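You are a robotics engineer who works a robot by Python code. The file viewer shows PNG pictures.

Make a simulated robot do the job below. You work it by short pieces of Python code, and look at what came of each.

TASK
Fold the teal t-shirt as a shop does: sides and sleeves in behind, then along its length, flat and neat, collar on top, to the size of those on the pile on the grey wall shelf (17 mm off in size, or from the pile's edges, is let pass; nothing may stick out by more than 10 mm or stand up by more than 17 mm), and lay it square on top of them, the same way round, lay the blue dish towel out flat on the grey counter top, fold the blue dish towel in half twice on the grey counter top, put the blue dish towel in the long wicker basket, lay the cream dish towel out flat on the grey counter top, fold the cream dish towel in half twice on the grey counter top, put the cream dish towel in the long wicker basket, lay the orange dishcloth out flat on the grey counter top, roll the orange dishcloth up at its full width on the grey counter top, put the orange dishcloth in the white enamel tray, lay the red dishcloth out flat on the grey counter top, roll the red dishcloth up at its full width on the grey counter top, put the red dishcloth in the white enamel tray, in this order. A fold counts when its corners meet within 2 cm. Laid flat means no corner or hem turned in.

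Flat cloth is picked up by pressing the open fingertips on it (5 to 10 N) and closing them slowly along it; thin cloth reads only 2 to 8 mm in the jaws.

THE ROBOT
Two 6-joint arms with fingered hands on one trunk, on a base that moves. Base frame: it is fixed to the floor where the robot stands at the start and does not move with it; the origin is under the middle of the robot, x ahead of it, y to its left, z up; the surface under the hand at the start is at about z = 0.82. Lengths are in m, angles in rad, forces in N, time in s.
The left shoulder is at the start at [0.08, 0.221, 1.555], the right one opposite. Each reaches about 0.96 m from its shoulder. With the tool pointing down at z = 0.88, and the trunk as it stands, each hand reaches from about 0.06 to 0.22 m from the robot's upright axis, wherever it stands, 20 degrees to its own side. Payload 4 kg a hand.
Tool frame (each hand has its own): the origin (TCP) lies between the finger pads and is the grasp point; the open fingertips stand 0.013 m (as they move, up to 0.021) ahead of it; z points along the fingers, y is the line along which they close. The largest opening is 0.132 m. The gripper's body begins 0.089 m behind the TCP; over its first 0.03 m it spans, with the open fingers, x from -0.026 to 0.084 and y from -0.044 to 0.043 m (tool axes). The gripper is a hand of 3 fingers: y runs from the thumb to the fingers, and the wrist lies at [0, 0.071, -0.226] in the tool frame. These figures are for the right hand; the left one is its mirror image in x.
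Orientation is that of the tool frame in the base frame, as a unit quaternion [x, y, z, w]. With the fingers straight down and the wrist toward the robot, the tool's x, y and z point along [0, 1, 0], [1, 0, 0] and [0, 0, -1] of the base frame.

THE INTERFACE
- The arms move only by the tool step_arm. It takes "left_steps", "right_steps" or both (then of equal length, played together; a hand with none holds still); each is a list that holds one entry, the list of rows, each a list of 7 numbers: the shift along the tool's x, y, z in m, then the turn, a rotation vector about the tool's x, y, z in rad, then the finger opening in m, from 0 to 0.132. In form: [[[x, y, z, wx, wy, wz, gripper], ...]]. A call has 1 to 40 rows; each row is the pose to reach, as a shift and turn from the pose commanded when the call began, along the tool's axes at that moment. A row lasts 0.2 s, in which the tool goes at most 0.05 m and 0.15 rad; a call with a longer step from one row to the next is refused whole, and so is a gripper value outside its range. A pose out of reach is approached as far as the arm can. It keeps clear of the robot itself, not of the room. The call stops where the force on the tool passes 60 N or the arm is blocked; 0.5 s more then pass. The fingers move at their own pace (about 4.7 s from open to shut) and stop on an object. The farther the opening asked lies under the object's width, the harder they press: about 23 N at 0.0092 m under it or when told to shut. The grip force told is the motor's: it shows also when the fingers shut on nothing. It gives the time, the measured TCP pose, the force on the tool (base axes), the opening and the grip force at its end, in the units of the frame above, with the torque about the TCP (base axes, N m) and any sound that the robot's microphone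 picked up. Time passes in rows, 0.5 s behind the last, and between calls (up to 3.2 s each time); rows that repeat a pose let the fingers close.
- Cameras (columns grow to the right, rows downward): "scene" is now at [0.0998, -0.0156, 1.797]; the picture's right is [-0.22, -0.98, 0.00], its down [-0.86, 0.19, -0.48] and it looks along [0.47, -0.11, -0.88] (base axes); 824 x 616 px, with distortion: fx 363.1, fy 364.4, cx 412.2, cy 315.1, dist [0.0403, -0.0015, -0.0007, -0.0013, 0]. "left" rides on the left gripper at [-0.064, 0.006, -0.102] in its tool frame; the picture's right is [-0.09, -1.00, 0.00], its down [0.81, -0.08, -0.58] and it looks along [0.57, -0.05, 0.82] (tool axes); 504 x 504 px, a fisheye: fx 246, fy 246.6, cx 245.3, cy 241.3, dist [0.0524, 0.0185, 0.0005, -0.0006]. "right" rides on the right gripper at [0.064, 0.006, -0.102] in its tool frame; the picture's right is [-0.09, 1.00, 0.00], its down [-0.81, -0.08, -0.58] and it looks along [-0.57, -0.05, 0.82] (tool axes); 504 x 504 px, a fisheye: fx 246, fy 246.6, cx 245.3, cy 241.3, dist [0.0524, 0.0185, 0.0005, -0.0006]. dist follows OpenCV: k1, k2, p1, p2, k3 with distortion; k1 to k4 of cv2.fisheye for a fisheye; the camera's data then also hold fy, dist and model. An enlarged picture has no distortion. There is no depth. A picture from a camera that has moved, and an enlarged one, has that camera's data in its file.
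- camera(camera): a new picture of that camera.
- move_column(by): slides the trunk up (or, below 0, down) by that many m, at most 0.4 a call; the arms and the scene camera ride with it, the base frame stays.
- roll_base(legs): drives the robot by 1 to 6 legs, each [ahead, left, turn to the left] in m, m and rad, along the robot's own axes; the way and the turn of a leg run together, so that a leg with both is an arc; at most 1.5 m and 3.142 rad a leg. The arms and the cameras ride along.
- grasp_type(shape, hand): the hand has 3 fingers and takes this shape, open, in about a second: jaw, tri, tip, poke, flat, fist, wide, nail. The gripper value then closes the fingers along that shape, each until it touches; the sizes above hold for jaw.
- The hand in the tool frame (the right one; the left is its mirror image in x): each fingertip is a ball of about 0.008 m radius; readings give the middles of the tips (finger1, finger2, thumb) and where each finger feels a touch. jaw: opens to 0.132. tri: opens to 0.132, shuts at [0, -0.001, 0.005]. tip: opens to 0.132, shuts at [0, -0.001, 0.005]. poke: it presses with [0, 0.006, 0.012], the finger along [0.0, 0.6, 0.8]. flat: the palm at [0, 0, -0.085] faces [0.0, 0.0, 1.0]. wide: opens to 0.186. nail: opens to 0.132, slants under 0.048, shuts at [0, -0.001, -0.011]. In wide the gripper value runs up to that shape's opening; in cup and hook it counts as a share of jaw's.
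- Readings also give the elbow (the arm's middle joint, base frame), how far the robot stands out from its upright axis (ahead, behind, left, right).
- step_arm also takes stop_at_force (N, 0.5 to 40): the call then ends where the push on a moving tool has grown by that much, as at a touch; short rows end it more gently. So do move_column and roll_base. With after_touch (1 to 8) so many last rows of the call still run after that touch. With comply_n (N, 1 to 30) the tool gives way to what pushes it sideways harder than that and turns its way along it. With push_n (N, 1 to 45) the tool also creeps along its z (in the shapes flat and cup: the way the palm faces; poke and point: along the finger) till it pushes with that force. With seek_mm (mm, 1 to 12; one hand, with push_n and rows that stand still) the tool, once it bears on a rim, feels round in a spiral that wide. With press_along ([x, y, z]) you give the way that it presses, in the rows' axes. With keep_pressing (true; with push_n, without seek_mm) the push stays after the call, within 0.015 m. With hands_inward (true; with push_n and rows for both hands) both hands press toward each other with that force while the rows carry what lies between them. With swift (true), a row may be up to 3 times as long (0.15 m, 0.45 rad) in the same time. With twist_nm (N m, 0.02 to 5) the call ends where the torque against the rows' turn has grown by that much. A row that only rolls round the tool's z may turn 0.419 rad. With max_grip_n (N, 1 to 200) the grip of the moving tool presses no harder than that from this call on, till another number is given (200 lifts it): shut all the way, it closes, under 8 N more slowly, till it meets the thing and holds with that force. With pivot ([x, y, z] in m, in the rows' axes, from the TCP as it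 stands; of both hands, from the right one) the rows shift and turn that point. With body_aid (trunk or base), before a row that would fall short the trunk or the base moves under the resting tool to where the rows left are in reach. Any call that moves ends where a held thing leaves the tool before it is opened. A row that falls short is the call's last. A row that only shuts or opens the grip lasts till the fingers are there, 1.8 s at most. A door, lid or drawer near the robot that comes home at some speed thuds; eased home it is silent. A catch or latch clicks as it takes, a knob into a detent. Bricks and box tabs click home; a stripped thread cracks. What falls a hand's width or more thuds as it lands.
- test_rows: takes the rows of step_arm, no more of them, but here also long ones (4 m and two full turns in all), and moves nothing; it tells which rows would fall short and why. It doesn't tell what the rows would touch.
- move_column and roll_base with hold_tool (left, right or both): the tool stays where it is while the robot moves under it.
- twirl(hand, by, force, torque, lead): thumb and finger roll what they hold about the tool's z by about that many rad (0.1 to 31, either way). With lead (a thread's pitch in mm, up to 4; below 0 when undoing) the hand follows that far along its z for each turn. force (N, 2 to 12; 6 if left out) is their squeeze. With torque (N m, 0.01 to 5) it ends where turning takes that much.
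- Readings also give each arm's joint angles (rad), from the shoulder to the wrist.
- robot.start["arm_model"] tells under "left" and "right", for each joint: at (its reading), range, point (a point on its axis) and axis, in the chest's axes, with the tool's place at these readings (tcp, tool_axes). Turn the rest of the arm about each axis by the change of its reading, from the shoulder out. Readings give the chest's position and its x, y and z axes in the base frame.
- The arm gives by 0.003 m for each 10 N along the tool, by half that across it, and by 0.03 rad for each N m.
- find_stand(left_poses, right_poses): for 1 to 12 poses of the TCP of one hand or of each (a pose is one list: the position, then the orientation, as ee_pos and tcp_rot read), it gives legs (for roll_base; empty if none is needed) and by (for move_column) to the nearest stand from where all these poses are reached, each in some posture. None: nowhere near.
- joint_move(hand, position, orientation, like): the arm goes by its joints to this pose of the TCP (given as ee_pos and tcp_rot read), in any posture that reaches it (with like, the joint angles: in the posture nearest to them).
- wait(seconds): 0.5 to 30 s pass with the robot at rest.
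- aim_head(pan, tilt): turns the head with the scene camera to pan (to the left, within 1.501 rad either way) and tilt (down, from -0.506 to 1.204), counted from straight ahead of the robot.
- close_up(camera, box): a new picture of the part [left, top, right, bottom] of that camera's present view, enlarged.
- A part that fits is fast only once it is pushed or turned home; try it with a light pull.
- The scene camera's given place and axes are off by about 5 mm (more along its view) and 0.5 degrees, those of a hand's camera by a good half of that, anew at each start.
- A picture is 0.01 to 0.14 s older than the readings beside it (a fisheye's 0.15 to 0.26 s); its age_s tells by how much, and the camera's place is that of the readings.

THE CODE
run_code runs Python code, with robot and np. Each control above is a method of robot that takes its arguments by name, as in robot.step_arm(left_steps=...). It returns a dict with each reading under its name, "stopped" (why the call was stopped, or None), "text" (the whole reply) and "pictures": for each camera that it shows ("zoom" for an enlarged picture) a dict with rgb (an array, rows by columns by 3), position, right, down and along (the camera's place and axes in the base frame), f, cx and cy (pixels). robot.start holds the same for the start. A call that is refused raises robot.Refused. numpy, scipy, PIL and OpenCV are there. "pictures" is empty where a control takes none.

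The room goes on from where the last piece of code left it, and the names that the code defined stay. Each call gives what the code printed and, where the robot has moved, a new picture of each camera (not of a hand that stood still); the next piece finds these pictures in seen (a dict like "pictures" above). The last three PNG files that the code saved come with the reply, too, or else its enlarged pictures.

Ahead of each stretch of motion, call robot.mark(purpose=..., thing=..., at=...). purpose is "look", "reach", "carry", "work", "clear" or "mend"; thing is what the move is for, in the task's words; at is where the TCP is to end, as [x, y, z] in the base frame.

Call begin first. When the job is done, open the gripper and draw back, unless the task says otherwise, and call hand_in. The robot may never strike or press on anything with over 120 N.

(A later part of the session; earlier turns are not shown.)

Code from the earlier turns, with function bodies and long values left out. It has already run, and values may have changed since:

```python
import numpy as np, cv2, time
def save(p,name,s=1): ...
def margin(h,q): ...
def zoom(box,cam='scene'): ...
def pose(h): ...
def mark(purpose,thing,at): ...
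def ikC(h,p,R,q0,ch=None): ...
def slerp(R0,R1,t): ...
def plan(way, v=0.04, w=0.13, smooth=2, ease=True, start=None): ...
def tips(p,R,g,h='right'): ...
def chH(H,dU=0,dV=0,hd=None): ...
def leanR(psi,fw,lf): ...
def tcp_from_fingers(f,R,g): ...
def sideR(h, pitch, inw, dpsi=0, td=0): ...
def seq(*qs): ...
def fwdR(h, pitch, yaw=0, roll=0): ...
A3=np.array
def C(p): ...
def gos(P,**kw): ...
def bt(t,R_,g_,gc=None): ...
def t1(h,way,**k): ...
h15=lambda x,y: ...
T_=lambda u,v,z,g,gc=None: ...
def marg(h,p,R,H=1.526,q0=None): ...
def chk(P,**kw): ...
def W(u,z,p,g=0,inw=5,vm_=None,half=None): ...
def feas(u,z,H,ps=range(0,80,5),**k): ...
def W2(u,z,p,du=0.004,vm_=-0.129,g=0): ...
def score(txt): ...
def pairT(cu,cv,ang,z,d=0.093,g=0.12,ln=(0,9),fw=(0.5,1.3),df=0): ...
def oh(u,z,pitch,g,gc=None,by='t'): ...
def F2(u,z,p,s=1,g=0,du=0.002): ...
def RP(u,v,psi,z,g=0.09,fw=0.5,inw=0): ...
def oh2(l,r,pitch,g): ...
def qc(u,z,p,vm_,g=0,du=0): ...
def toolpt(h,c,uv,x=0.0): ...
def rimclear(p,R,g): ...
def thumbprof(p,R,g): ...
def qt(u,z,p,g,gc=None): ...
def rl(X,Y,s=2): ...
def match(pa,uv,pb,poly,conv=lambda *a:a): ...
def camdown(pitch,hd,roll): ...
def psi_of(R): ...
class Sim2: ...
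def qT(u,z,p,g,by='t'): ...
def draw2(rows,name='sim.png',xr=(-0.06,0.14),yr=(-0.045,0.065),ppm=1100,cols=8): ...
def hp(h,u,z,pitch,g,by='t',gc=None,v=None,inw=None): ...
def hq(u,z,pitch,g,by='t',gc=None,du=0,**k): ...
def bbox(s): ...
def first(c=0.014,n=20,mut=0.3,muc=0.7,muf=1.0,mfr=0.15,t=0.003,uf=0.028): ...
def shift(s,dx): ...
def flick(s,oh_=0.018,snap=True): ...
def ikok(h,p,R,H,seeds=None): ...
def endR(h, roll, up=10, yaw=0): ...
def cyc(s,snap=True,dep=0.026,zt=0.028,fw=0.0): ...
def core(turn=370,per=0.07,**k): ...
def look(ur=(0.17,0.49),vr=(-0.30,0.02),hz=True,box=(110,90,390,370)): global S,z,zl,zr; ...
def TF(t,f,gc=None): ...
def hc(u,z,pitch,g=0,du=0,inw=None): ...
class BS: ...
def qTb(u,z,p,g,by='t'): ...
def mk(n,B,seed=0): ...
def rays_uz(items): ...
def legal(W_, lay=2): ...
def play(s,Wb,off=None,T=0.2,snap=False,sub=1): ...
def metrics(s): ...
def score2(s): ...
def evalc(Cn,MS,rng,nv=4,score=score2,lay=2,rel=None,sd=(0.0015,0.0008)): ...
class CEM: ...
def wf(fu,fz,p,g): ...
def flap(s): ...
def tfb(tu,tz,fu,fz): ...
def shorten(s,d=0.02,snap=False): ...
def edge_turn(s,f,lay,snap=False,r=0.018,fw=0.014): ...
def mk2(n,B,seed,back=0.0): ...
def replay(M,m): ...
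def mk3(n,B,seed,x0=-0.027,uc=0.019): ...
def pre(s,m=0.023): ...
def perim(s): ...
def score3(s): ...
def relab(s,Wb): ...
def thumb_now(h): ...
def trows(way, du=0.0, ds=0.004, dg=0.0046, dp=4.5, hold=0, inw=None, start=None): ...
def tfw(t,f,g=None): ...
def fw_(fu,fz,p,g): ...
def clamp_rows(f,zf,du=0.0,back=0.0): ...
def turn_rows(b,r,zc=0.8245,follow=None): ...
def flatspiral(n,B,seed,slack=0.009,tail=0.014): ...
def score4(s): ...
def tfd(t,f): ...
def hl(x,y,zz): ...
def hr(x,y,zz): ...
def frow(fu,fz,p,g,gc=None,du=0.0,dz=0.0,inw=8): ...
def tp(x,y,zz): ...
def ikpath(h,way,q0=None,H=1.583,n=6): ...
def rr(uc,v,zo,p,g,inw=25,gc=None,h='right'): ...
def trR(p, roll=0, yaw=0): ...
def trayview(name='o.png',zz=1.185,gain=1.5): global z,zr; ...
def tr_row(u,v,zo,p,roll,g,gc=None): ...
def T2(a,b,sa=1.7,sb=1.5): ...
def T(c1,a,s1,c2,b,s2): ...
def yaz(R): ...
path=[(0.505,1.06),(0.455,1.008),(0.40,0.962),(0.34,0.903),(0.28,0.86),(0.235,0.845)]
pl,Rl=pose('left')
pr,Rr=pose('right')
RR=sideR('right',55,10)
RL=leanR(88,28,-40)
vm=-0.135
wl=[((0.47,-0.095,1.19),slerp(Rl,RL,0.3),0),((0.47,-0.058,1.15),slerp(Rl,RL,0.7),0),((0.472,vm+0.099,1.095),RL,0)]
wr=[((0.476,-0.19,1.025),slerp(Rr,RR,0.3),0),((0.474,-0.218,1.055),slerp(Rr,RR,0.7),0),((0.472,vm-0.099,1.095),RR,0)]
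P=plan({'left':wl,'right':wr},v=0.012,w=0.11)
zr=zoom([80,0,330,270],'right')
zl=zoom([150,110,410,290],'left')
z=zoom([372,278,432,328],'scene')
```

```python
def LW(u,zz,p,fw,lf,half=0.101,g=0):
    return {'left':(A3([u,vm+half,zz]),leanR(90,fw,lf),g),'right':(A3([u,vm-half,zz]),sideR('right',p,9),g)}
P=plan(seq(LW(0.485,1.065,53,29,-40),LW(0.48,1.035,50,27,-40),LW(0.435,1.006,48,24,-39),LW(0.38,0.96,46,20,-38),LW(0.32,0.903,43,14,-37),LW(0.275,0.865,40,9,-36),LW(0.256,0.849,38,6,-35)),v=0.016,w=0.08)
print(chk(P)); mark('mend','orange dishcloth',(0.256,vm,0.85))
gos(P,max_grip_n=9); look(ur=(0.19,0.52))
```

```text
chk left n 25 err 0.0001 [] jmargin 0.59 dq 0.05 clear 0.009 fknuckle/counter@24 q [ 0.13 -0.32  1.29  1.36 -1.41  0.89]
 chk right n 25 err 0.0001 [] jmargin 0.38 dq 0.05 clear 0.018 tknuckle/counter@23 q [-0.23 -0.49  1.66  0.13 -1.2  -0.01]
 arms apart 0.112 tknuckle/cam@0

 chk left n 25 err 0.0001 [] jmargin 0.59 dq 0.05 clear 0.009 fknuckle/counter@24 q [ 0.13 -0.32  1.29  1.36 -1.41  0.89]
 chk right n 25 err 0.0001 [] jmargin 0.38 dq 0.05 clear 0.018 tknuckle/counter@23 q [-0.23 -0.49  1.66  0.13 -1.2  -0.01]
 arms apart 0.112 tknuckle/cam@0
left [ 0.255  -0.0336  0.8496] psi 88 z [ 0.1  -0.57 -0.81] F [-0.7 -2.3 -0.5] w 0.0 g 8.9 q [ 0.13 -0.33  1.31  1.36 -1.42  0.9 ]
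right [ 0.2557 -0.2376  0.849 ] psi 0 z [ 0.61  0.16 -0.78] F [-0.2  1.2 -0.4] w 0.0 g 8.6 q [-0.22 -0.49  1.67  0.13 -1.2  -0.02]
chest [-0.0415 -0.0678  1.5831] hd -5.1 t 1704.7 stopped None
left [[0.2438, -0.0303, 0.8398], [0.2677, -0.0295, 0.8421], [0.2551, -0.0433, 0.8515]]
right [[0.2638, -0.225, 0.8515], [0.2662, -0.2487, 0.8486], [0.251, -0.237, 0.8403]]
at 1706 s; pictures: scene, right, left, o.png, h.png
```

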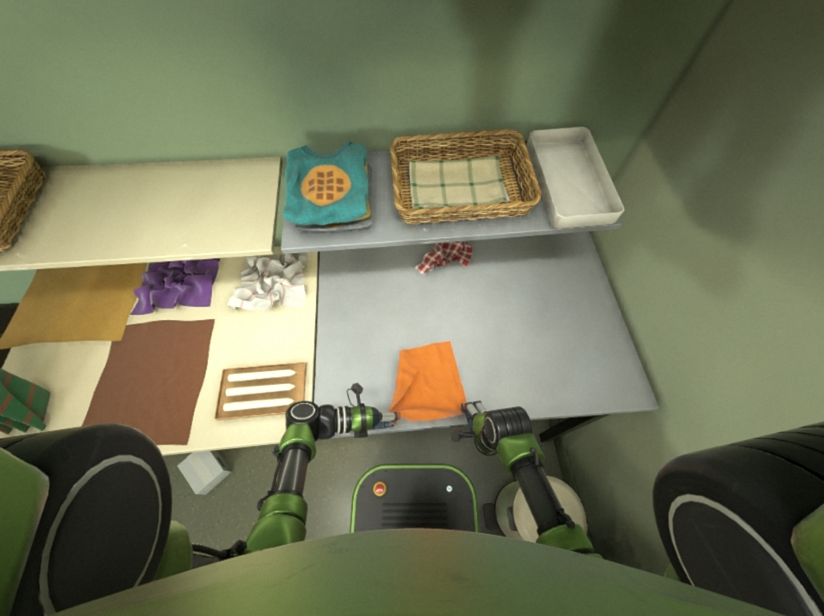

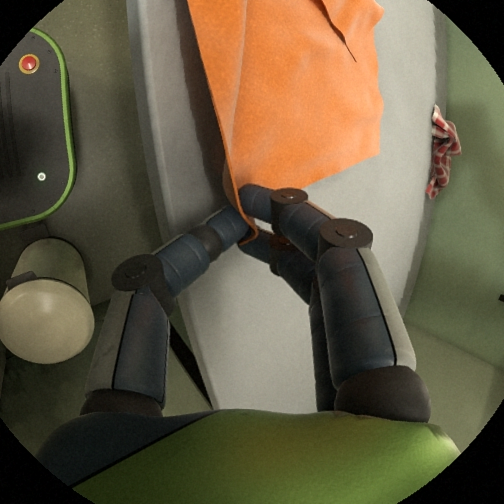

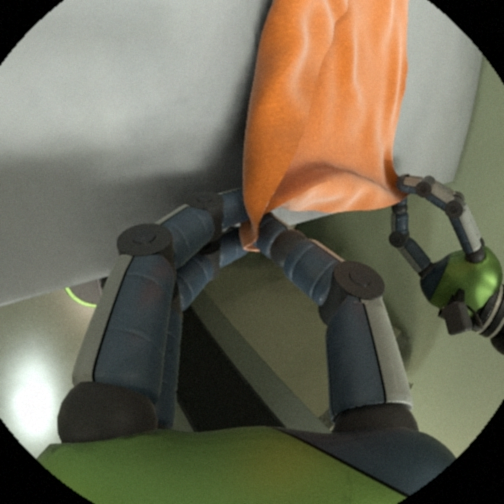

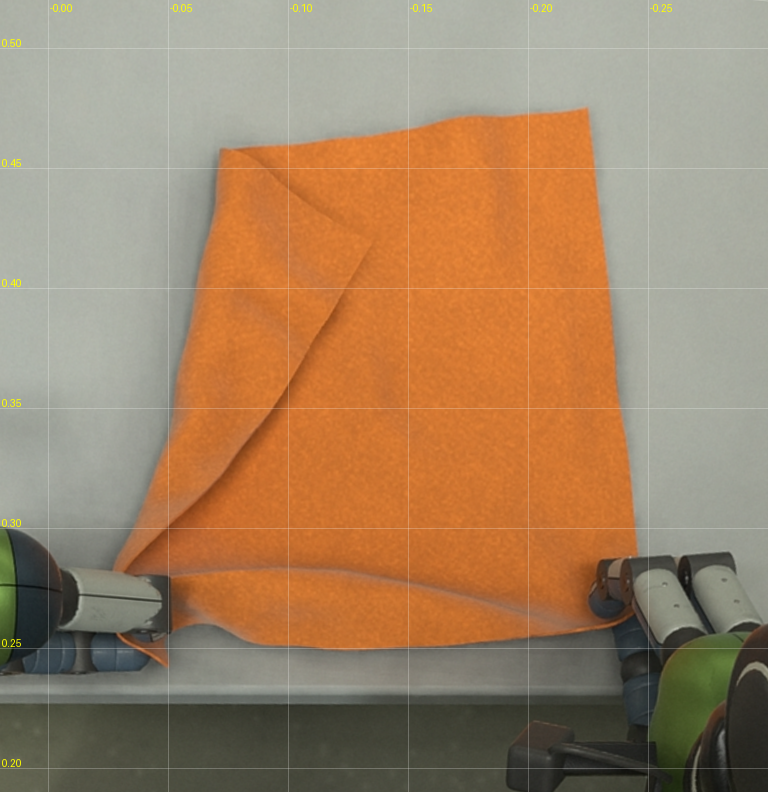

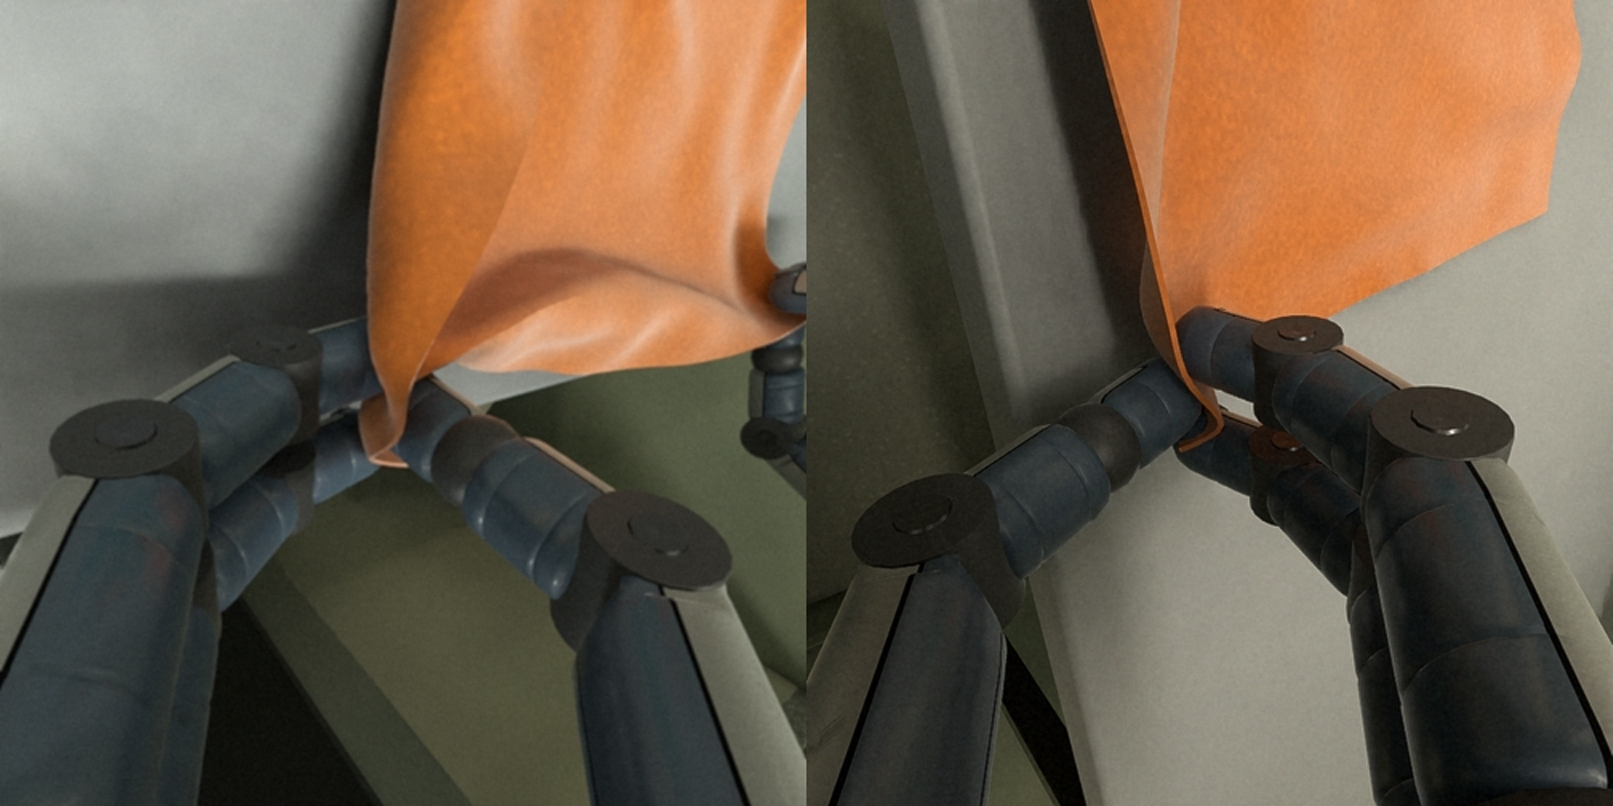

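```python
pl,Rl=pose('left')
def LRo(pitch,yaw,cr):
    # cr: camera turned from the top toward the far side, then down
    for s in (1,-1):
        R_=fwdR('left',pitch,yaw,s*90)
        if -R_[0,0]>0: return fwdR('left',pitch,yaw,s*cr)
print(np.round(LRo(36,80,80),2),np.round(Rl,2))
def es(R_): c=-R_[:,0]; zt=R_[:,2]; return np.round(0.85*c-0.53*zt,2),np.round(0.53*c+0.85*zt,2)
for pt in (60,75,90):
  for yw in (80,90,100):
    q=np.array([0.1,0.0,0,1.8,1.45,-1.5,1.4]); last=None
    for cr in range(80,185,10):
        for _ in range(2): r=ikC('left',A3([0.46,-0.035,1.09]),LRo(pt,yw,cr),q,chH(1.583)); q=r[0]
        if r[1]<0.001 and margin('left',q)>0.05: last=(cr,np.round(q,2).tolist(),es(LRo(pt,yw,cr)))
    print(pt,yw,last)
```

```text
[[-0.99  0.03  0.1 ]
 [-0.03  0.81 -0.58]
 [-0.1  -0.58 -0.81]] [[-0.99  0.03  0.1 ]
 [-0.03  0.82 -0.57]
 [-0.1  -0.57 -0.81]]
60 80 (160, [0.13, -0.21, 0.0, 1.81, 1.26, -0.8, 2.79], (array([ 0.14,  0.9 , -0.43]), array([ 0.26, -0.45, -0.86])))
60 90 (160, [0.17, -0.11, 0.0, 1.72, 1.31, -1.01, 2.72], (array([ 0.29,  0.86, -0.43]), array([ 0.18, -0.49, -0.86])))
60 100 (170, [0.17, -0.03, 0.0, 1.67, 1.22, -1.15, 2.88], (array([ 0.3 ,  0.84, -0.46]), array([ 0.01, -0.48, -0.88])))
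75 80 (170, [0.17, -0.2, 0.0, 1.68, 1.54, -0.79, 2.79], (array([ 0.02,  0.74, -0.67]), array([ 0.21, -0.66, -0.72])))
75 90 (170, [0.21, -0.1, 0.0, 1.58, 1.52, -1.0, 2.79], (array([ 0.15,  0.73, -0.67]), array([ 0.09, -0.69, -0.72])))
75 100 (170, [0.22, 0.01, 0.0, 1.46, 1.51, -1.18, 2.77], (array([ 0.27,  0.69, -0.67]), array([-0.03, -0.69, -0.72])))
90 80 (180, [0.19, -0.17, 0.0, 1.51, 1.8, -0.82, 2.82], (array([-0.09,  0.52, -0.85]), array([ 0.15, -0.84, -0.53])))
90 90 (180, [0.22, -0.07, 0.0, 1.4, 1.72, -1.02, 2.87], (array([ 0.  ,  0.53, -0.85]), array([ 0.  , -0.85, -0.53])))
90 100 (180, [0.23, 0.04, 0.0, 1.28, 1.67, -1.2, 2.88], (array([ 0.09,  0.52, -0.85]), array([-0.15, -0.84, -0.53])))
at 1706 s; pictures: none, as the robot has not moved
```

```python
def LW2(u,zz,p,lp,ly,cr,half=0.102,g=0,du=0):
    return {'left':(A3([u+du,vm+half,zz]),LRo(lp,ly,cr),g),'right':(A3([u-du,vm-half,zz]),sideR('right',p,9),g)}
P=plan(seq(LW2(0.285,0.90,41,45,84,90),LW2(0.36,0.99,47,60,88,115),LW2(0.43,1.07,52,72,90,145),LW2(0.47,1.10,54,76,90,158)),v=0.02,w=0.11)
print(chk(P))
if chk(P).count('[]')==2:
    gos(P,max_grip_n=9)
    z=zoom([360,250,500,390],'scene'); save(z['rgb'],'s.png',1.2)
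```

```text
chk left n 19 err 0.0001 [] jmargin 0.44 dq 0.12 clear 0.013 fknuckle/counter@0 q [ 0.22 -0.05  1.51  1.69 -1.07  2.53]
 chk right n 19 err 0.0000 [] jmargin 0.33 dq 0.05 clear 0.020 tknuckle/counter@0 q [-0.16 -0.15  2.07  0.11 -1.67 -0.02]
 arms apart 0.116 tknuckle/cam@0

 chk left n 19 err 0.0001 [] jmargin 0.44 dq 0.12 clear 0.013 fknuckle/counter@0 q [ 0.22 -0.05  1.51  1.69 -1.07  2.53]
 chk right n 19 err 0.0000 [] jmargin 0.33 dq 0.05 clear 0.020 tknuckle/counter@0 q [-0.16 -0.15  2.07  0.11 -1.67 -0.02]
 arms apart 0.116 tknuckle/cam@0
left [ 0.4707 -0.0328  1.0999] psi 174 z [-0.   -0.97 -0.24] F [-1.6 -2.3  0.1] w 0.0 g 9.2 q [ 0.22 -0.06  1.52  1.69 -1.08  2.53]
right [ 0.4702 -0.2367  1.1005] psi 0 z [ 0.8   0.16 -0.58] F [-1.1  0.9 -1.1] w 0.0 g 9.2 q [-0.16 -0.16  2.08  0.1  -1.68 -0.02]
chest [-0.0398 -0.0676  1.5831] hd -5.1 t 1713.9 stopped None
at 1714 s; pictures: scene, right, left, s.png
```

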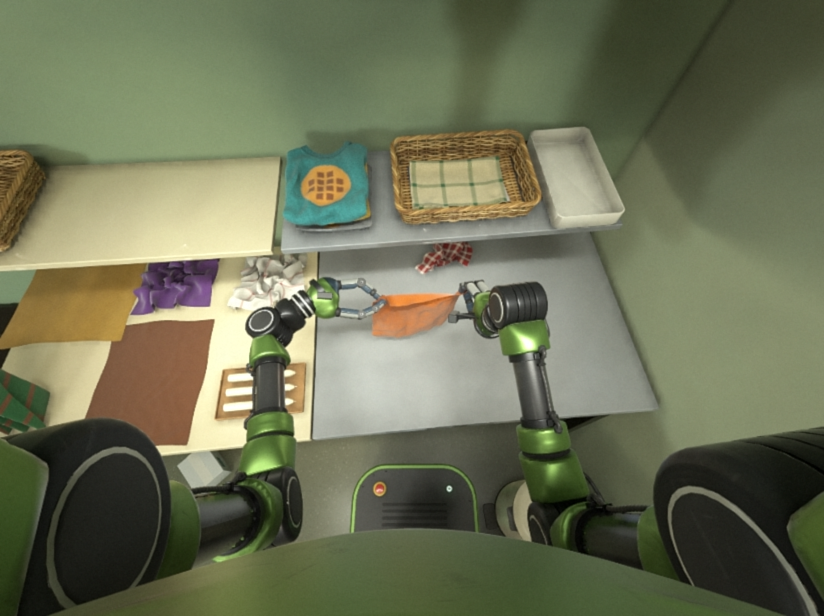

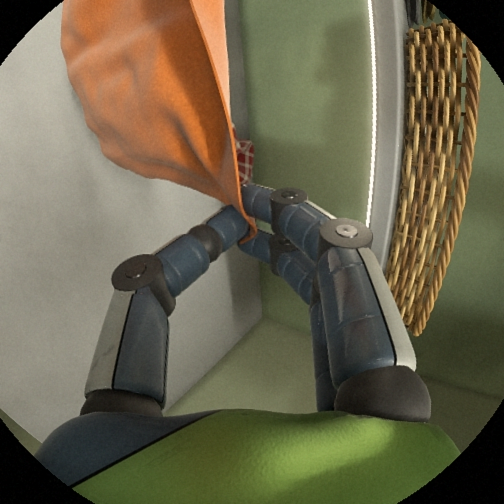

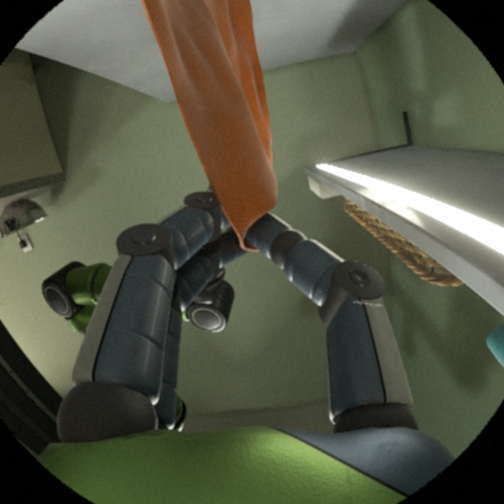

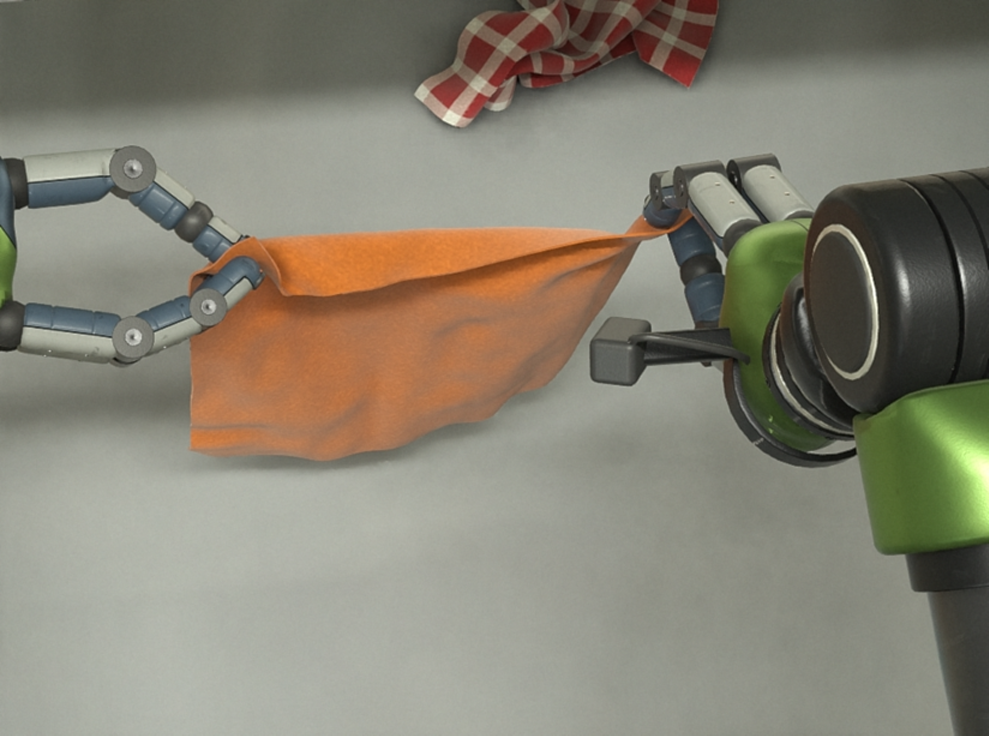

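```python
way=seq(LW2(0.485,1.065,53,76,90,156,du=0.003),LW2(0.48,1.035,50,74,90,150,du=0.005),LW2(0.435,1.006,48,72,91,140,du=0.008),LW2(0.38,0.96,46,68,93,126,du=0.011),LW2(0.32,0.903,43,64,94,112,du=0.011),LW2(0.278,0.868,40,58,95,100,du=0.011),LW2(0.258,0.854,38,54,95,94,du=0.011))
for i,dz in ((4,0.003),(5,0.006),(6,0.006)): way['left'][i][0][2]+=dz
P=plan(way,v=0.016,w=0.08)
print(chk(P))
gos(P,max_grip_n=9); look(ur=(0.19,0.52))
```

```text
chk left n 25 err 0.0001 [] jmargin 0.22 dq 0.10 clear 0.002 fknuckle/counter@24 q [ 0.28 -0.05  0.82  1.45 -1.78  0.82]
 chk right n 25 err 0.0000 [] jmargin 0.34 dq 0.05 clear 0.025 tknuckle/counter@22 q [-0.23 -0.51  1.7   0.13 -1.21 -0.  ]
 arms apart 0.142 tknuckle/cam@24

 chk left n 25 err 0.0001 [] jmargin 0.22 dq 0.10 clear 0.002 fknuckle/counter@24 q [ 0.28 -0.05  0.82  1.45 -1.78  0.82]
 chk right n 25 err 0.0000 [] jmargin 0.34 dq 0.05 clear 0.025 tknuckle/counter@22 q [-0.23 -0.51  1.7   0.13 -1.21 -0.  ]
 arms apart 0.142 tknuckle/cam@24
left [ 0.2677 -0.0336  0.8606] psi 92 z [-0.07 -0.8  -0.59] F [-0.8 -2.5 -0.1] w 0.0 g 8.9 q [ 0.29 -0.06  0.84  1.45 -1.78  0.83]
right [ 0.2475 -0.2366  0.8529] psi -0 z [ 0.61  0.16 -0.78] F [-0.5  1.2 -0.6] w 0.0 g 9.1 q [-0.24 -0.52  1.69  0.14 -1.2  -0.  ]
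chest [-0.0412 -0.0678  1.5831] hd -5.1 t 1723.3 stopped None
left [[0.2552, -0.0324, 0.8519], [0.2791, -0.0335, 0.8505], [0.2676, -0.0422, 0.8655]]
right [[0.2557, -0.224, 0.8555], [0.258, -0.2477, 0.8524], [0.2429, -0.2359, 0.8442]]
at 1725 s; pictures: scene, right, left, o.png, h.png
```

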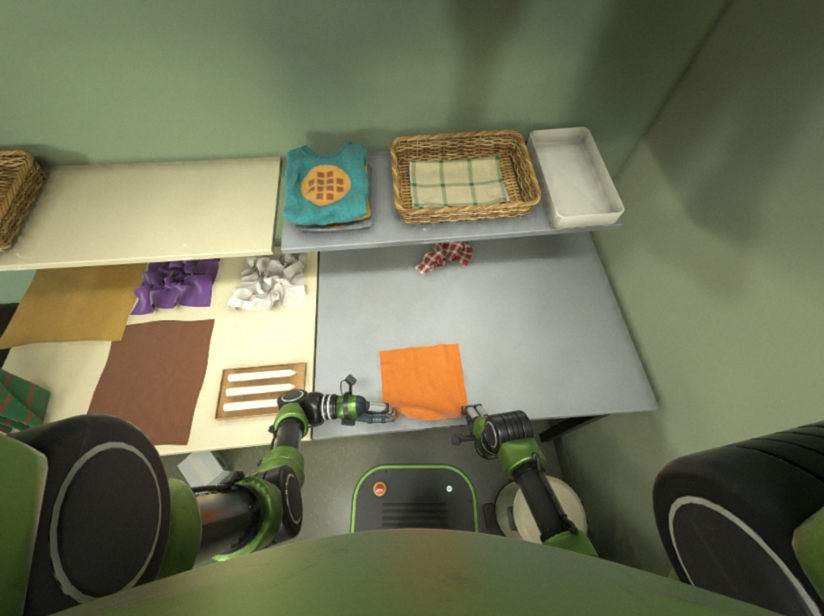

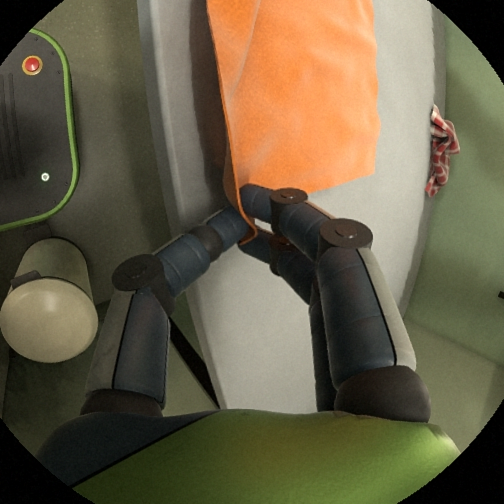

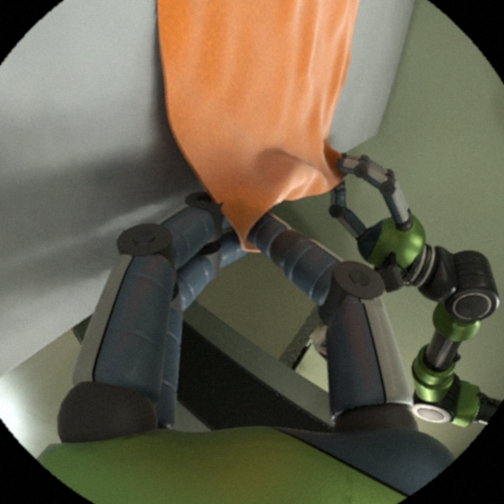

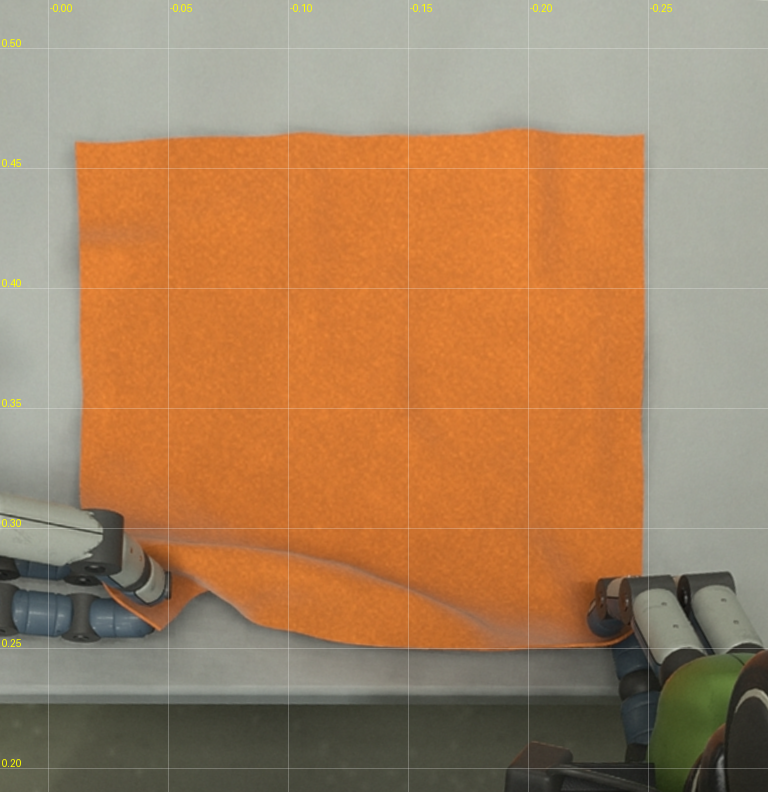

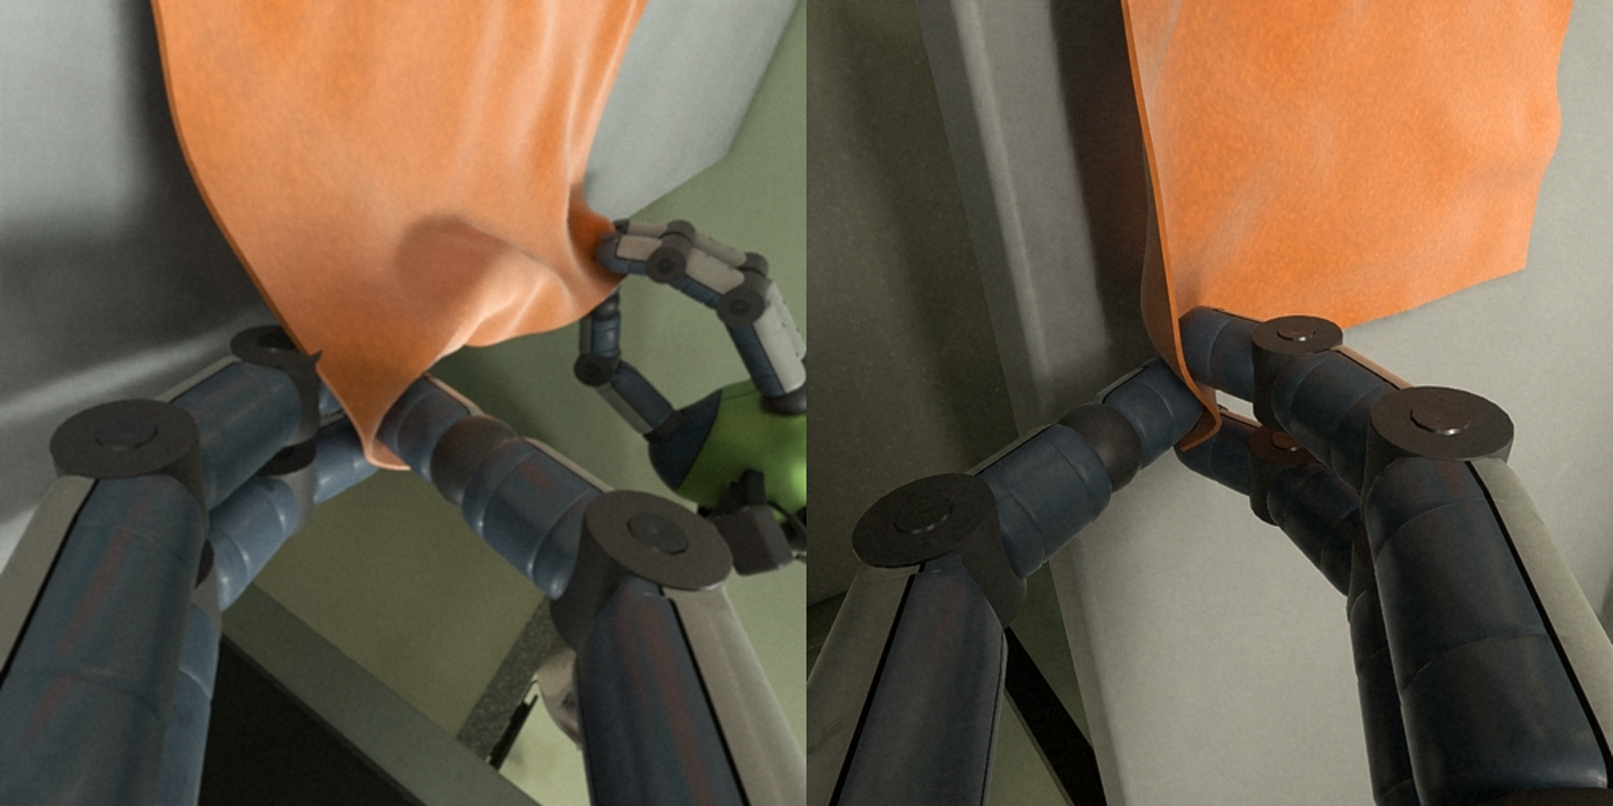

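```python
VL,VR=-0.056,-0.198
def Lf(f,R_,g,gc=None): return (tcp_from_fingers(A3(f),R_,g),R_,g if gc is None else gc)
RLa=LRo(48,95,92); RLb=LRo(42,95,90); RRa=sideR('right',40,9)
L=[(A3([0.262,-0.032,0.856]),RLa,0),(A3([0.255,-0.030,0.850]),RLb,0),(A3([0.250,-0.029,0.848]),RLb,0)]
Rr_=[(A3([0.243,-0.2365,0.848]),RRa,0),(A3([0.239,-0.236,0.843]),RRa,0),(A3([0.2365,-0.236,0.840]),RRa,0)]
f0=0.5*(tips(*L[-1])[0]+tips(*L[-1])[1]); t0=tips(*Rr_[-1])[2]; print(f0,t0)
L+=[Lf(f0,RLb,0.014),Lf(f0+A3([-0.001,0.003,0]),RLb,0.019),Lf(f0+A3([-0.004,0.012,0]),RLb,0.024),Lf(f0+A3([-0.012,0.026,0]),RLb,0.029),Lf(f0+A3([-0.026,0.040,0.003]),RLb,0.034)]
Rr_+=[bt(t0,RRa,0.014),bt(t0+A3([-0.003,-0.001,0]),RRa,0.019),bt(t0+A3([-0.011,-0.003,-0.001]),RRa,0.024),bt(t0+A3([-0.022,-0.004,-0.003]),sideR('right',42,9),0.029),bt(t0+A3([-0.033,-0.002,-0.006]),sideR('right',45,9),0.034)]
P={'left':L,'right':Rr_}; print(chk(P))
mark('mend','orange dishcloth',(0.21,vm,0.84))
gos(P); look(ur=(0.17,0.50))
```

```text
[ 0.2502 -0.0264  0.8389] [ 0.2321 -0.2354  0.8312]
 chk left n 8 err 0.0001 [] jmargin 0.22 dq 0.14 clear 0.002 fknuckle/counter@2 q [ 0.38 -0.27  1.22  1.23 -1.79  0.89]
 chk right n 8 err 0.0001 [] jmargin 0.54 dq 0.10 clear 0.028 tknuckle/counter@0 q [-0.31 -0.62  1.67  0.12 -0.95  0.05]
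 arms apart 0.119 tknuckle/cam@3

 chk left n 8 err 0.0001 [] jmargin 0.22 dq 0.14 clear 0.002 fknuckle/counter@2 q [ 0.38 -0.27  1.22  1.23 -1.79  0.89]
 chk right n 8 err 0.0001 [] jmargin 0.54 dq 0.10 clear 0.028 tknuckle/counter@0 q [-0.31 -0.62  1.67  0.12 -0.95  0.05]
 arms apart 0.119 tknuckle/cam@3
left [ 0.2223 -0.002   0.8625] psi 85 z [-0.06 -0.67 -0.74] F [-0.7 -2.9 -0.2] w 0.0339 g 0.2 q [ 0.39 -0.27  1.23  1.23 -1.8   0.88]
right [ 0.2146 -0.2382  0.8468] psi 0 z [ 0.7   0.15 -0.7 ] F [-0.1  0.4 -0.4] w 0.0349 g 0.0 q [-0.34 -0.62  1.68  0.11 -0.95  0.08]
chest [-0.0414 -0.0678  1.5831] hd -5.1 t 1727.5 stopped None
left [[0.2117, 0.0142, 0.842], [0.2356, 0.0121, 0.842], [0.2205, -0.0239, 0.877]]
right [[0.2345, -0.2254, 0.8622], [0.2372, -0.2492, 0.8597], [0.199, -0.2376, 0.8256]]
at 1727 s; pictures: scene, right, left, o.png, h.png
```

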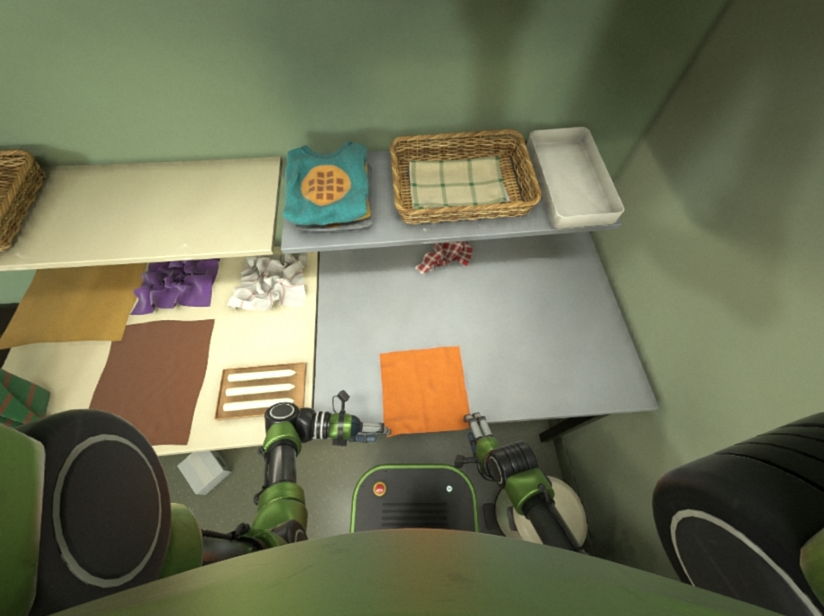

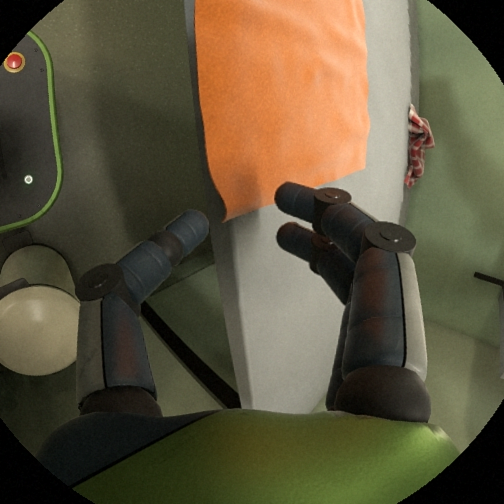

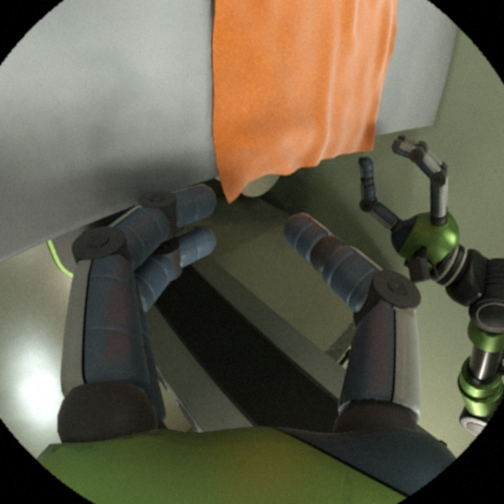

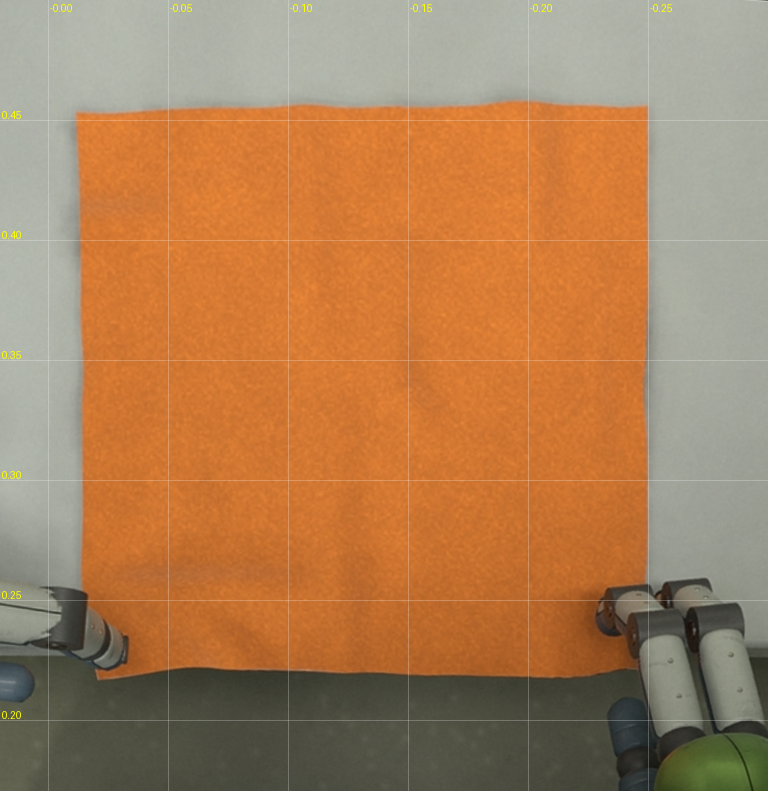

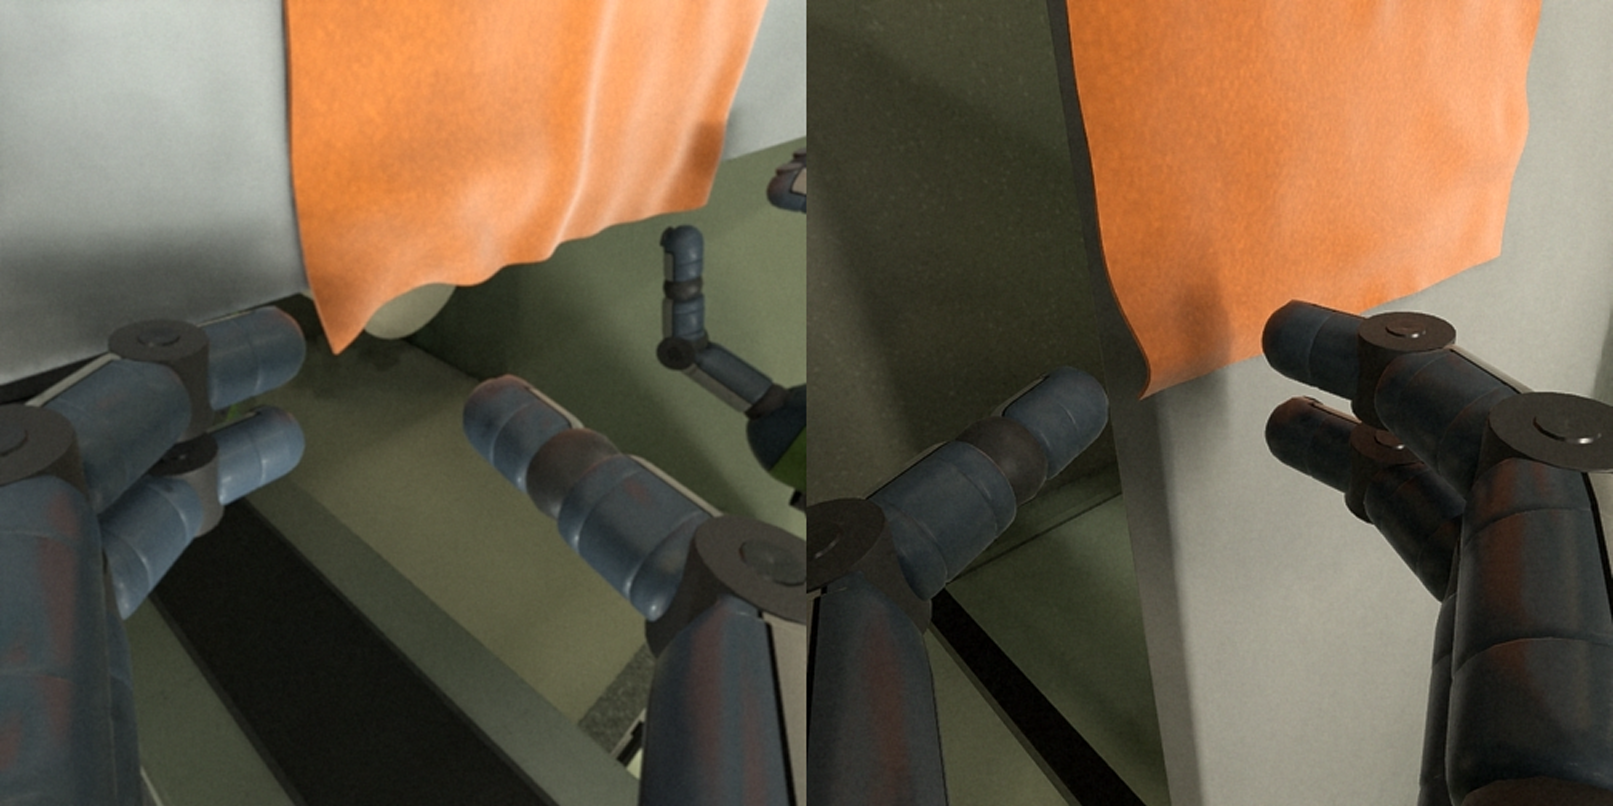

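```python
VL,VR=-0.057,-0.199
w=tfw((0.198,0.796),(0.2285,0.8405)); pre=hq(*w)
pl,Rl=pose('left'); pr,Rr=pose('right')
wl=[(A3([0.195,-0.015,0.86]),slerp(Rl,pre['left'][1],0.35),0.037),(A3([0.19,-0.045,0.835]),slerp(Rl,pre['left'][1],0.85),0.037),(pre['left'][0],pre['left'][1],0.037)]
wr=[(A3([0.205,-0.228,0.84]),slerp(Rr,pre['right'][1],0.35),0.037),(A3([0.20,-0.208,0.827]),slerp(Rr,pre['right'][1],0.85),0.037),(pre['right'][0],pre['right'][1],0.037)]
P=plan({'left':wl,'right':wr},v=0.012,w=0.13)
for h in P: P[h]=[(p,R,w[3]) for p,R,_ in P[h]]
print(w,chk(P)); mark('reach','orange dishcloth',(0.225,vm,0.828))
if gos(P):
    P=trows([tfw((0.2150,0.787),(0.241,0.8335)),tfw((0.2155,0.784),(0.241,0.8295)),tfw((0.216,0.787),(0.238,0.8295)),tfw((0.217,0.793),(0.2352,0.8293)),tfw((0.2185,0.802),(0.2325,0.8288)),tfw((0.2185,0.813),(0.2305,0.8308)),tfw((0.2195,0.8215),(0.2305,0.8345),0)],hold=2,ds=0.006)
    gos(P,max_grip_n=9); look(ur=(0.17,0.47))
```

```text
(0.198, 0.796, np.float64(55.57352341856091), np.float64(0.036949050037975634))  chk left n 19 err 0.0001 [] jmargin 0.23 dq 0.17 clear 0.012 fknuckle/counter@0 q [-1.42 -0.36  1.37 -0.33 -0.91  1.59]
 chk right n 19 err 0.0001 [] jmargin 0.52 dq 0.08 clear 0.054 fknuckle/counter@18 q [-0.99 -0.56  1.47 -0.22 -0.67  0.95]
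 arms apart -0.002 cam/cam@18

 chk left n 19 err 0.0001 [] jmargin 0.23 dq 0.17 clear 0.012 fknuckle/counter@0 q [-1.42 -0.36  1.37 -0.33 -0.91  1.59]
 chk right n 19 err 0.0001 [] jmargin 0.52 dq 0.08 clear 0.054 fknuckle/counter@18 q [-0.99 -0.56  1.47 -0.22 -0.67  0.95]
 arms apart -0.002 cam/cam@18
left [ 0.2108 -0.0567  0.8211] psi -0 z [ 0.82 -0.14 -0.56] F [-1.  -0.2  0.3] w 0.037 g 0.2 q [-1.43 -0.37  1.38 -0.33 -0.91  1.6 ]
right [ 0.2101 -0.1996  0.8208] psi 0 z [ 0.82  0.14 -0.56] F [-1.3  1.  -0.1] w 0.0374 g 0.1 q [-1.02 -0.56  1.47 -0.24 -0.68  0.99]
chest [-0.0418 -0.0682  1.5831] hd -5.1 t 1732.1 stopped None
 chk left n 17 err 0.0000 [] jmargin 0.38 dq 0.11 clear 0.038 tknuckle/counter@9 q [-1.24 -0.39  1.48 -0.16 -0.95  1.31]
 chk right n 17 err 0.0001 [] jmargin 0.60 dq 0.22 clear 0.038 tknuckle/counter@9 q [-0.75 -0.55  1.56 -0.02 -0.81  0.57]
 arms apart -0.002 cam/cam@10
left [ 0.2227 -0.0565  0.8307] psi 0 z [ 0.76 -0.14 -0.64] F [-0.1 -0.9  1.5] w 0.0 g 8.8 q [-1.25 -0.39  1.48 -0.18 -0.95  1.34]
right [ 0.2217 -0.1996  0.8307] psi -0 z [ 0.76  0.14 -0.63] F [-1.8  1.9 -0.7] w 0.0 g 5.2 q [-0.78 -0.56  1.56 -0.04 -0.8   0.62]
chest [-0.042  -0.0679  1.5832] hd -5.1 t 1736.1 stopped None
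left [[0.2329, -0.0453, 0.8326], [0.2304, -0.0691, 0.8347], [0.22, -0.057, 0.8213]]
right [[0.2294, -0.1871, 0.8347], [0.2319, -0.2109, 0.8326], [0.219, -0.1991, 0.8213]]
at 1736 s; pictures: scene, right, left, o.png, h.png
```

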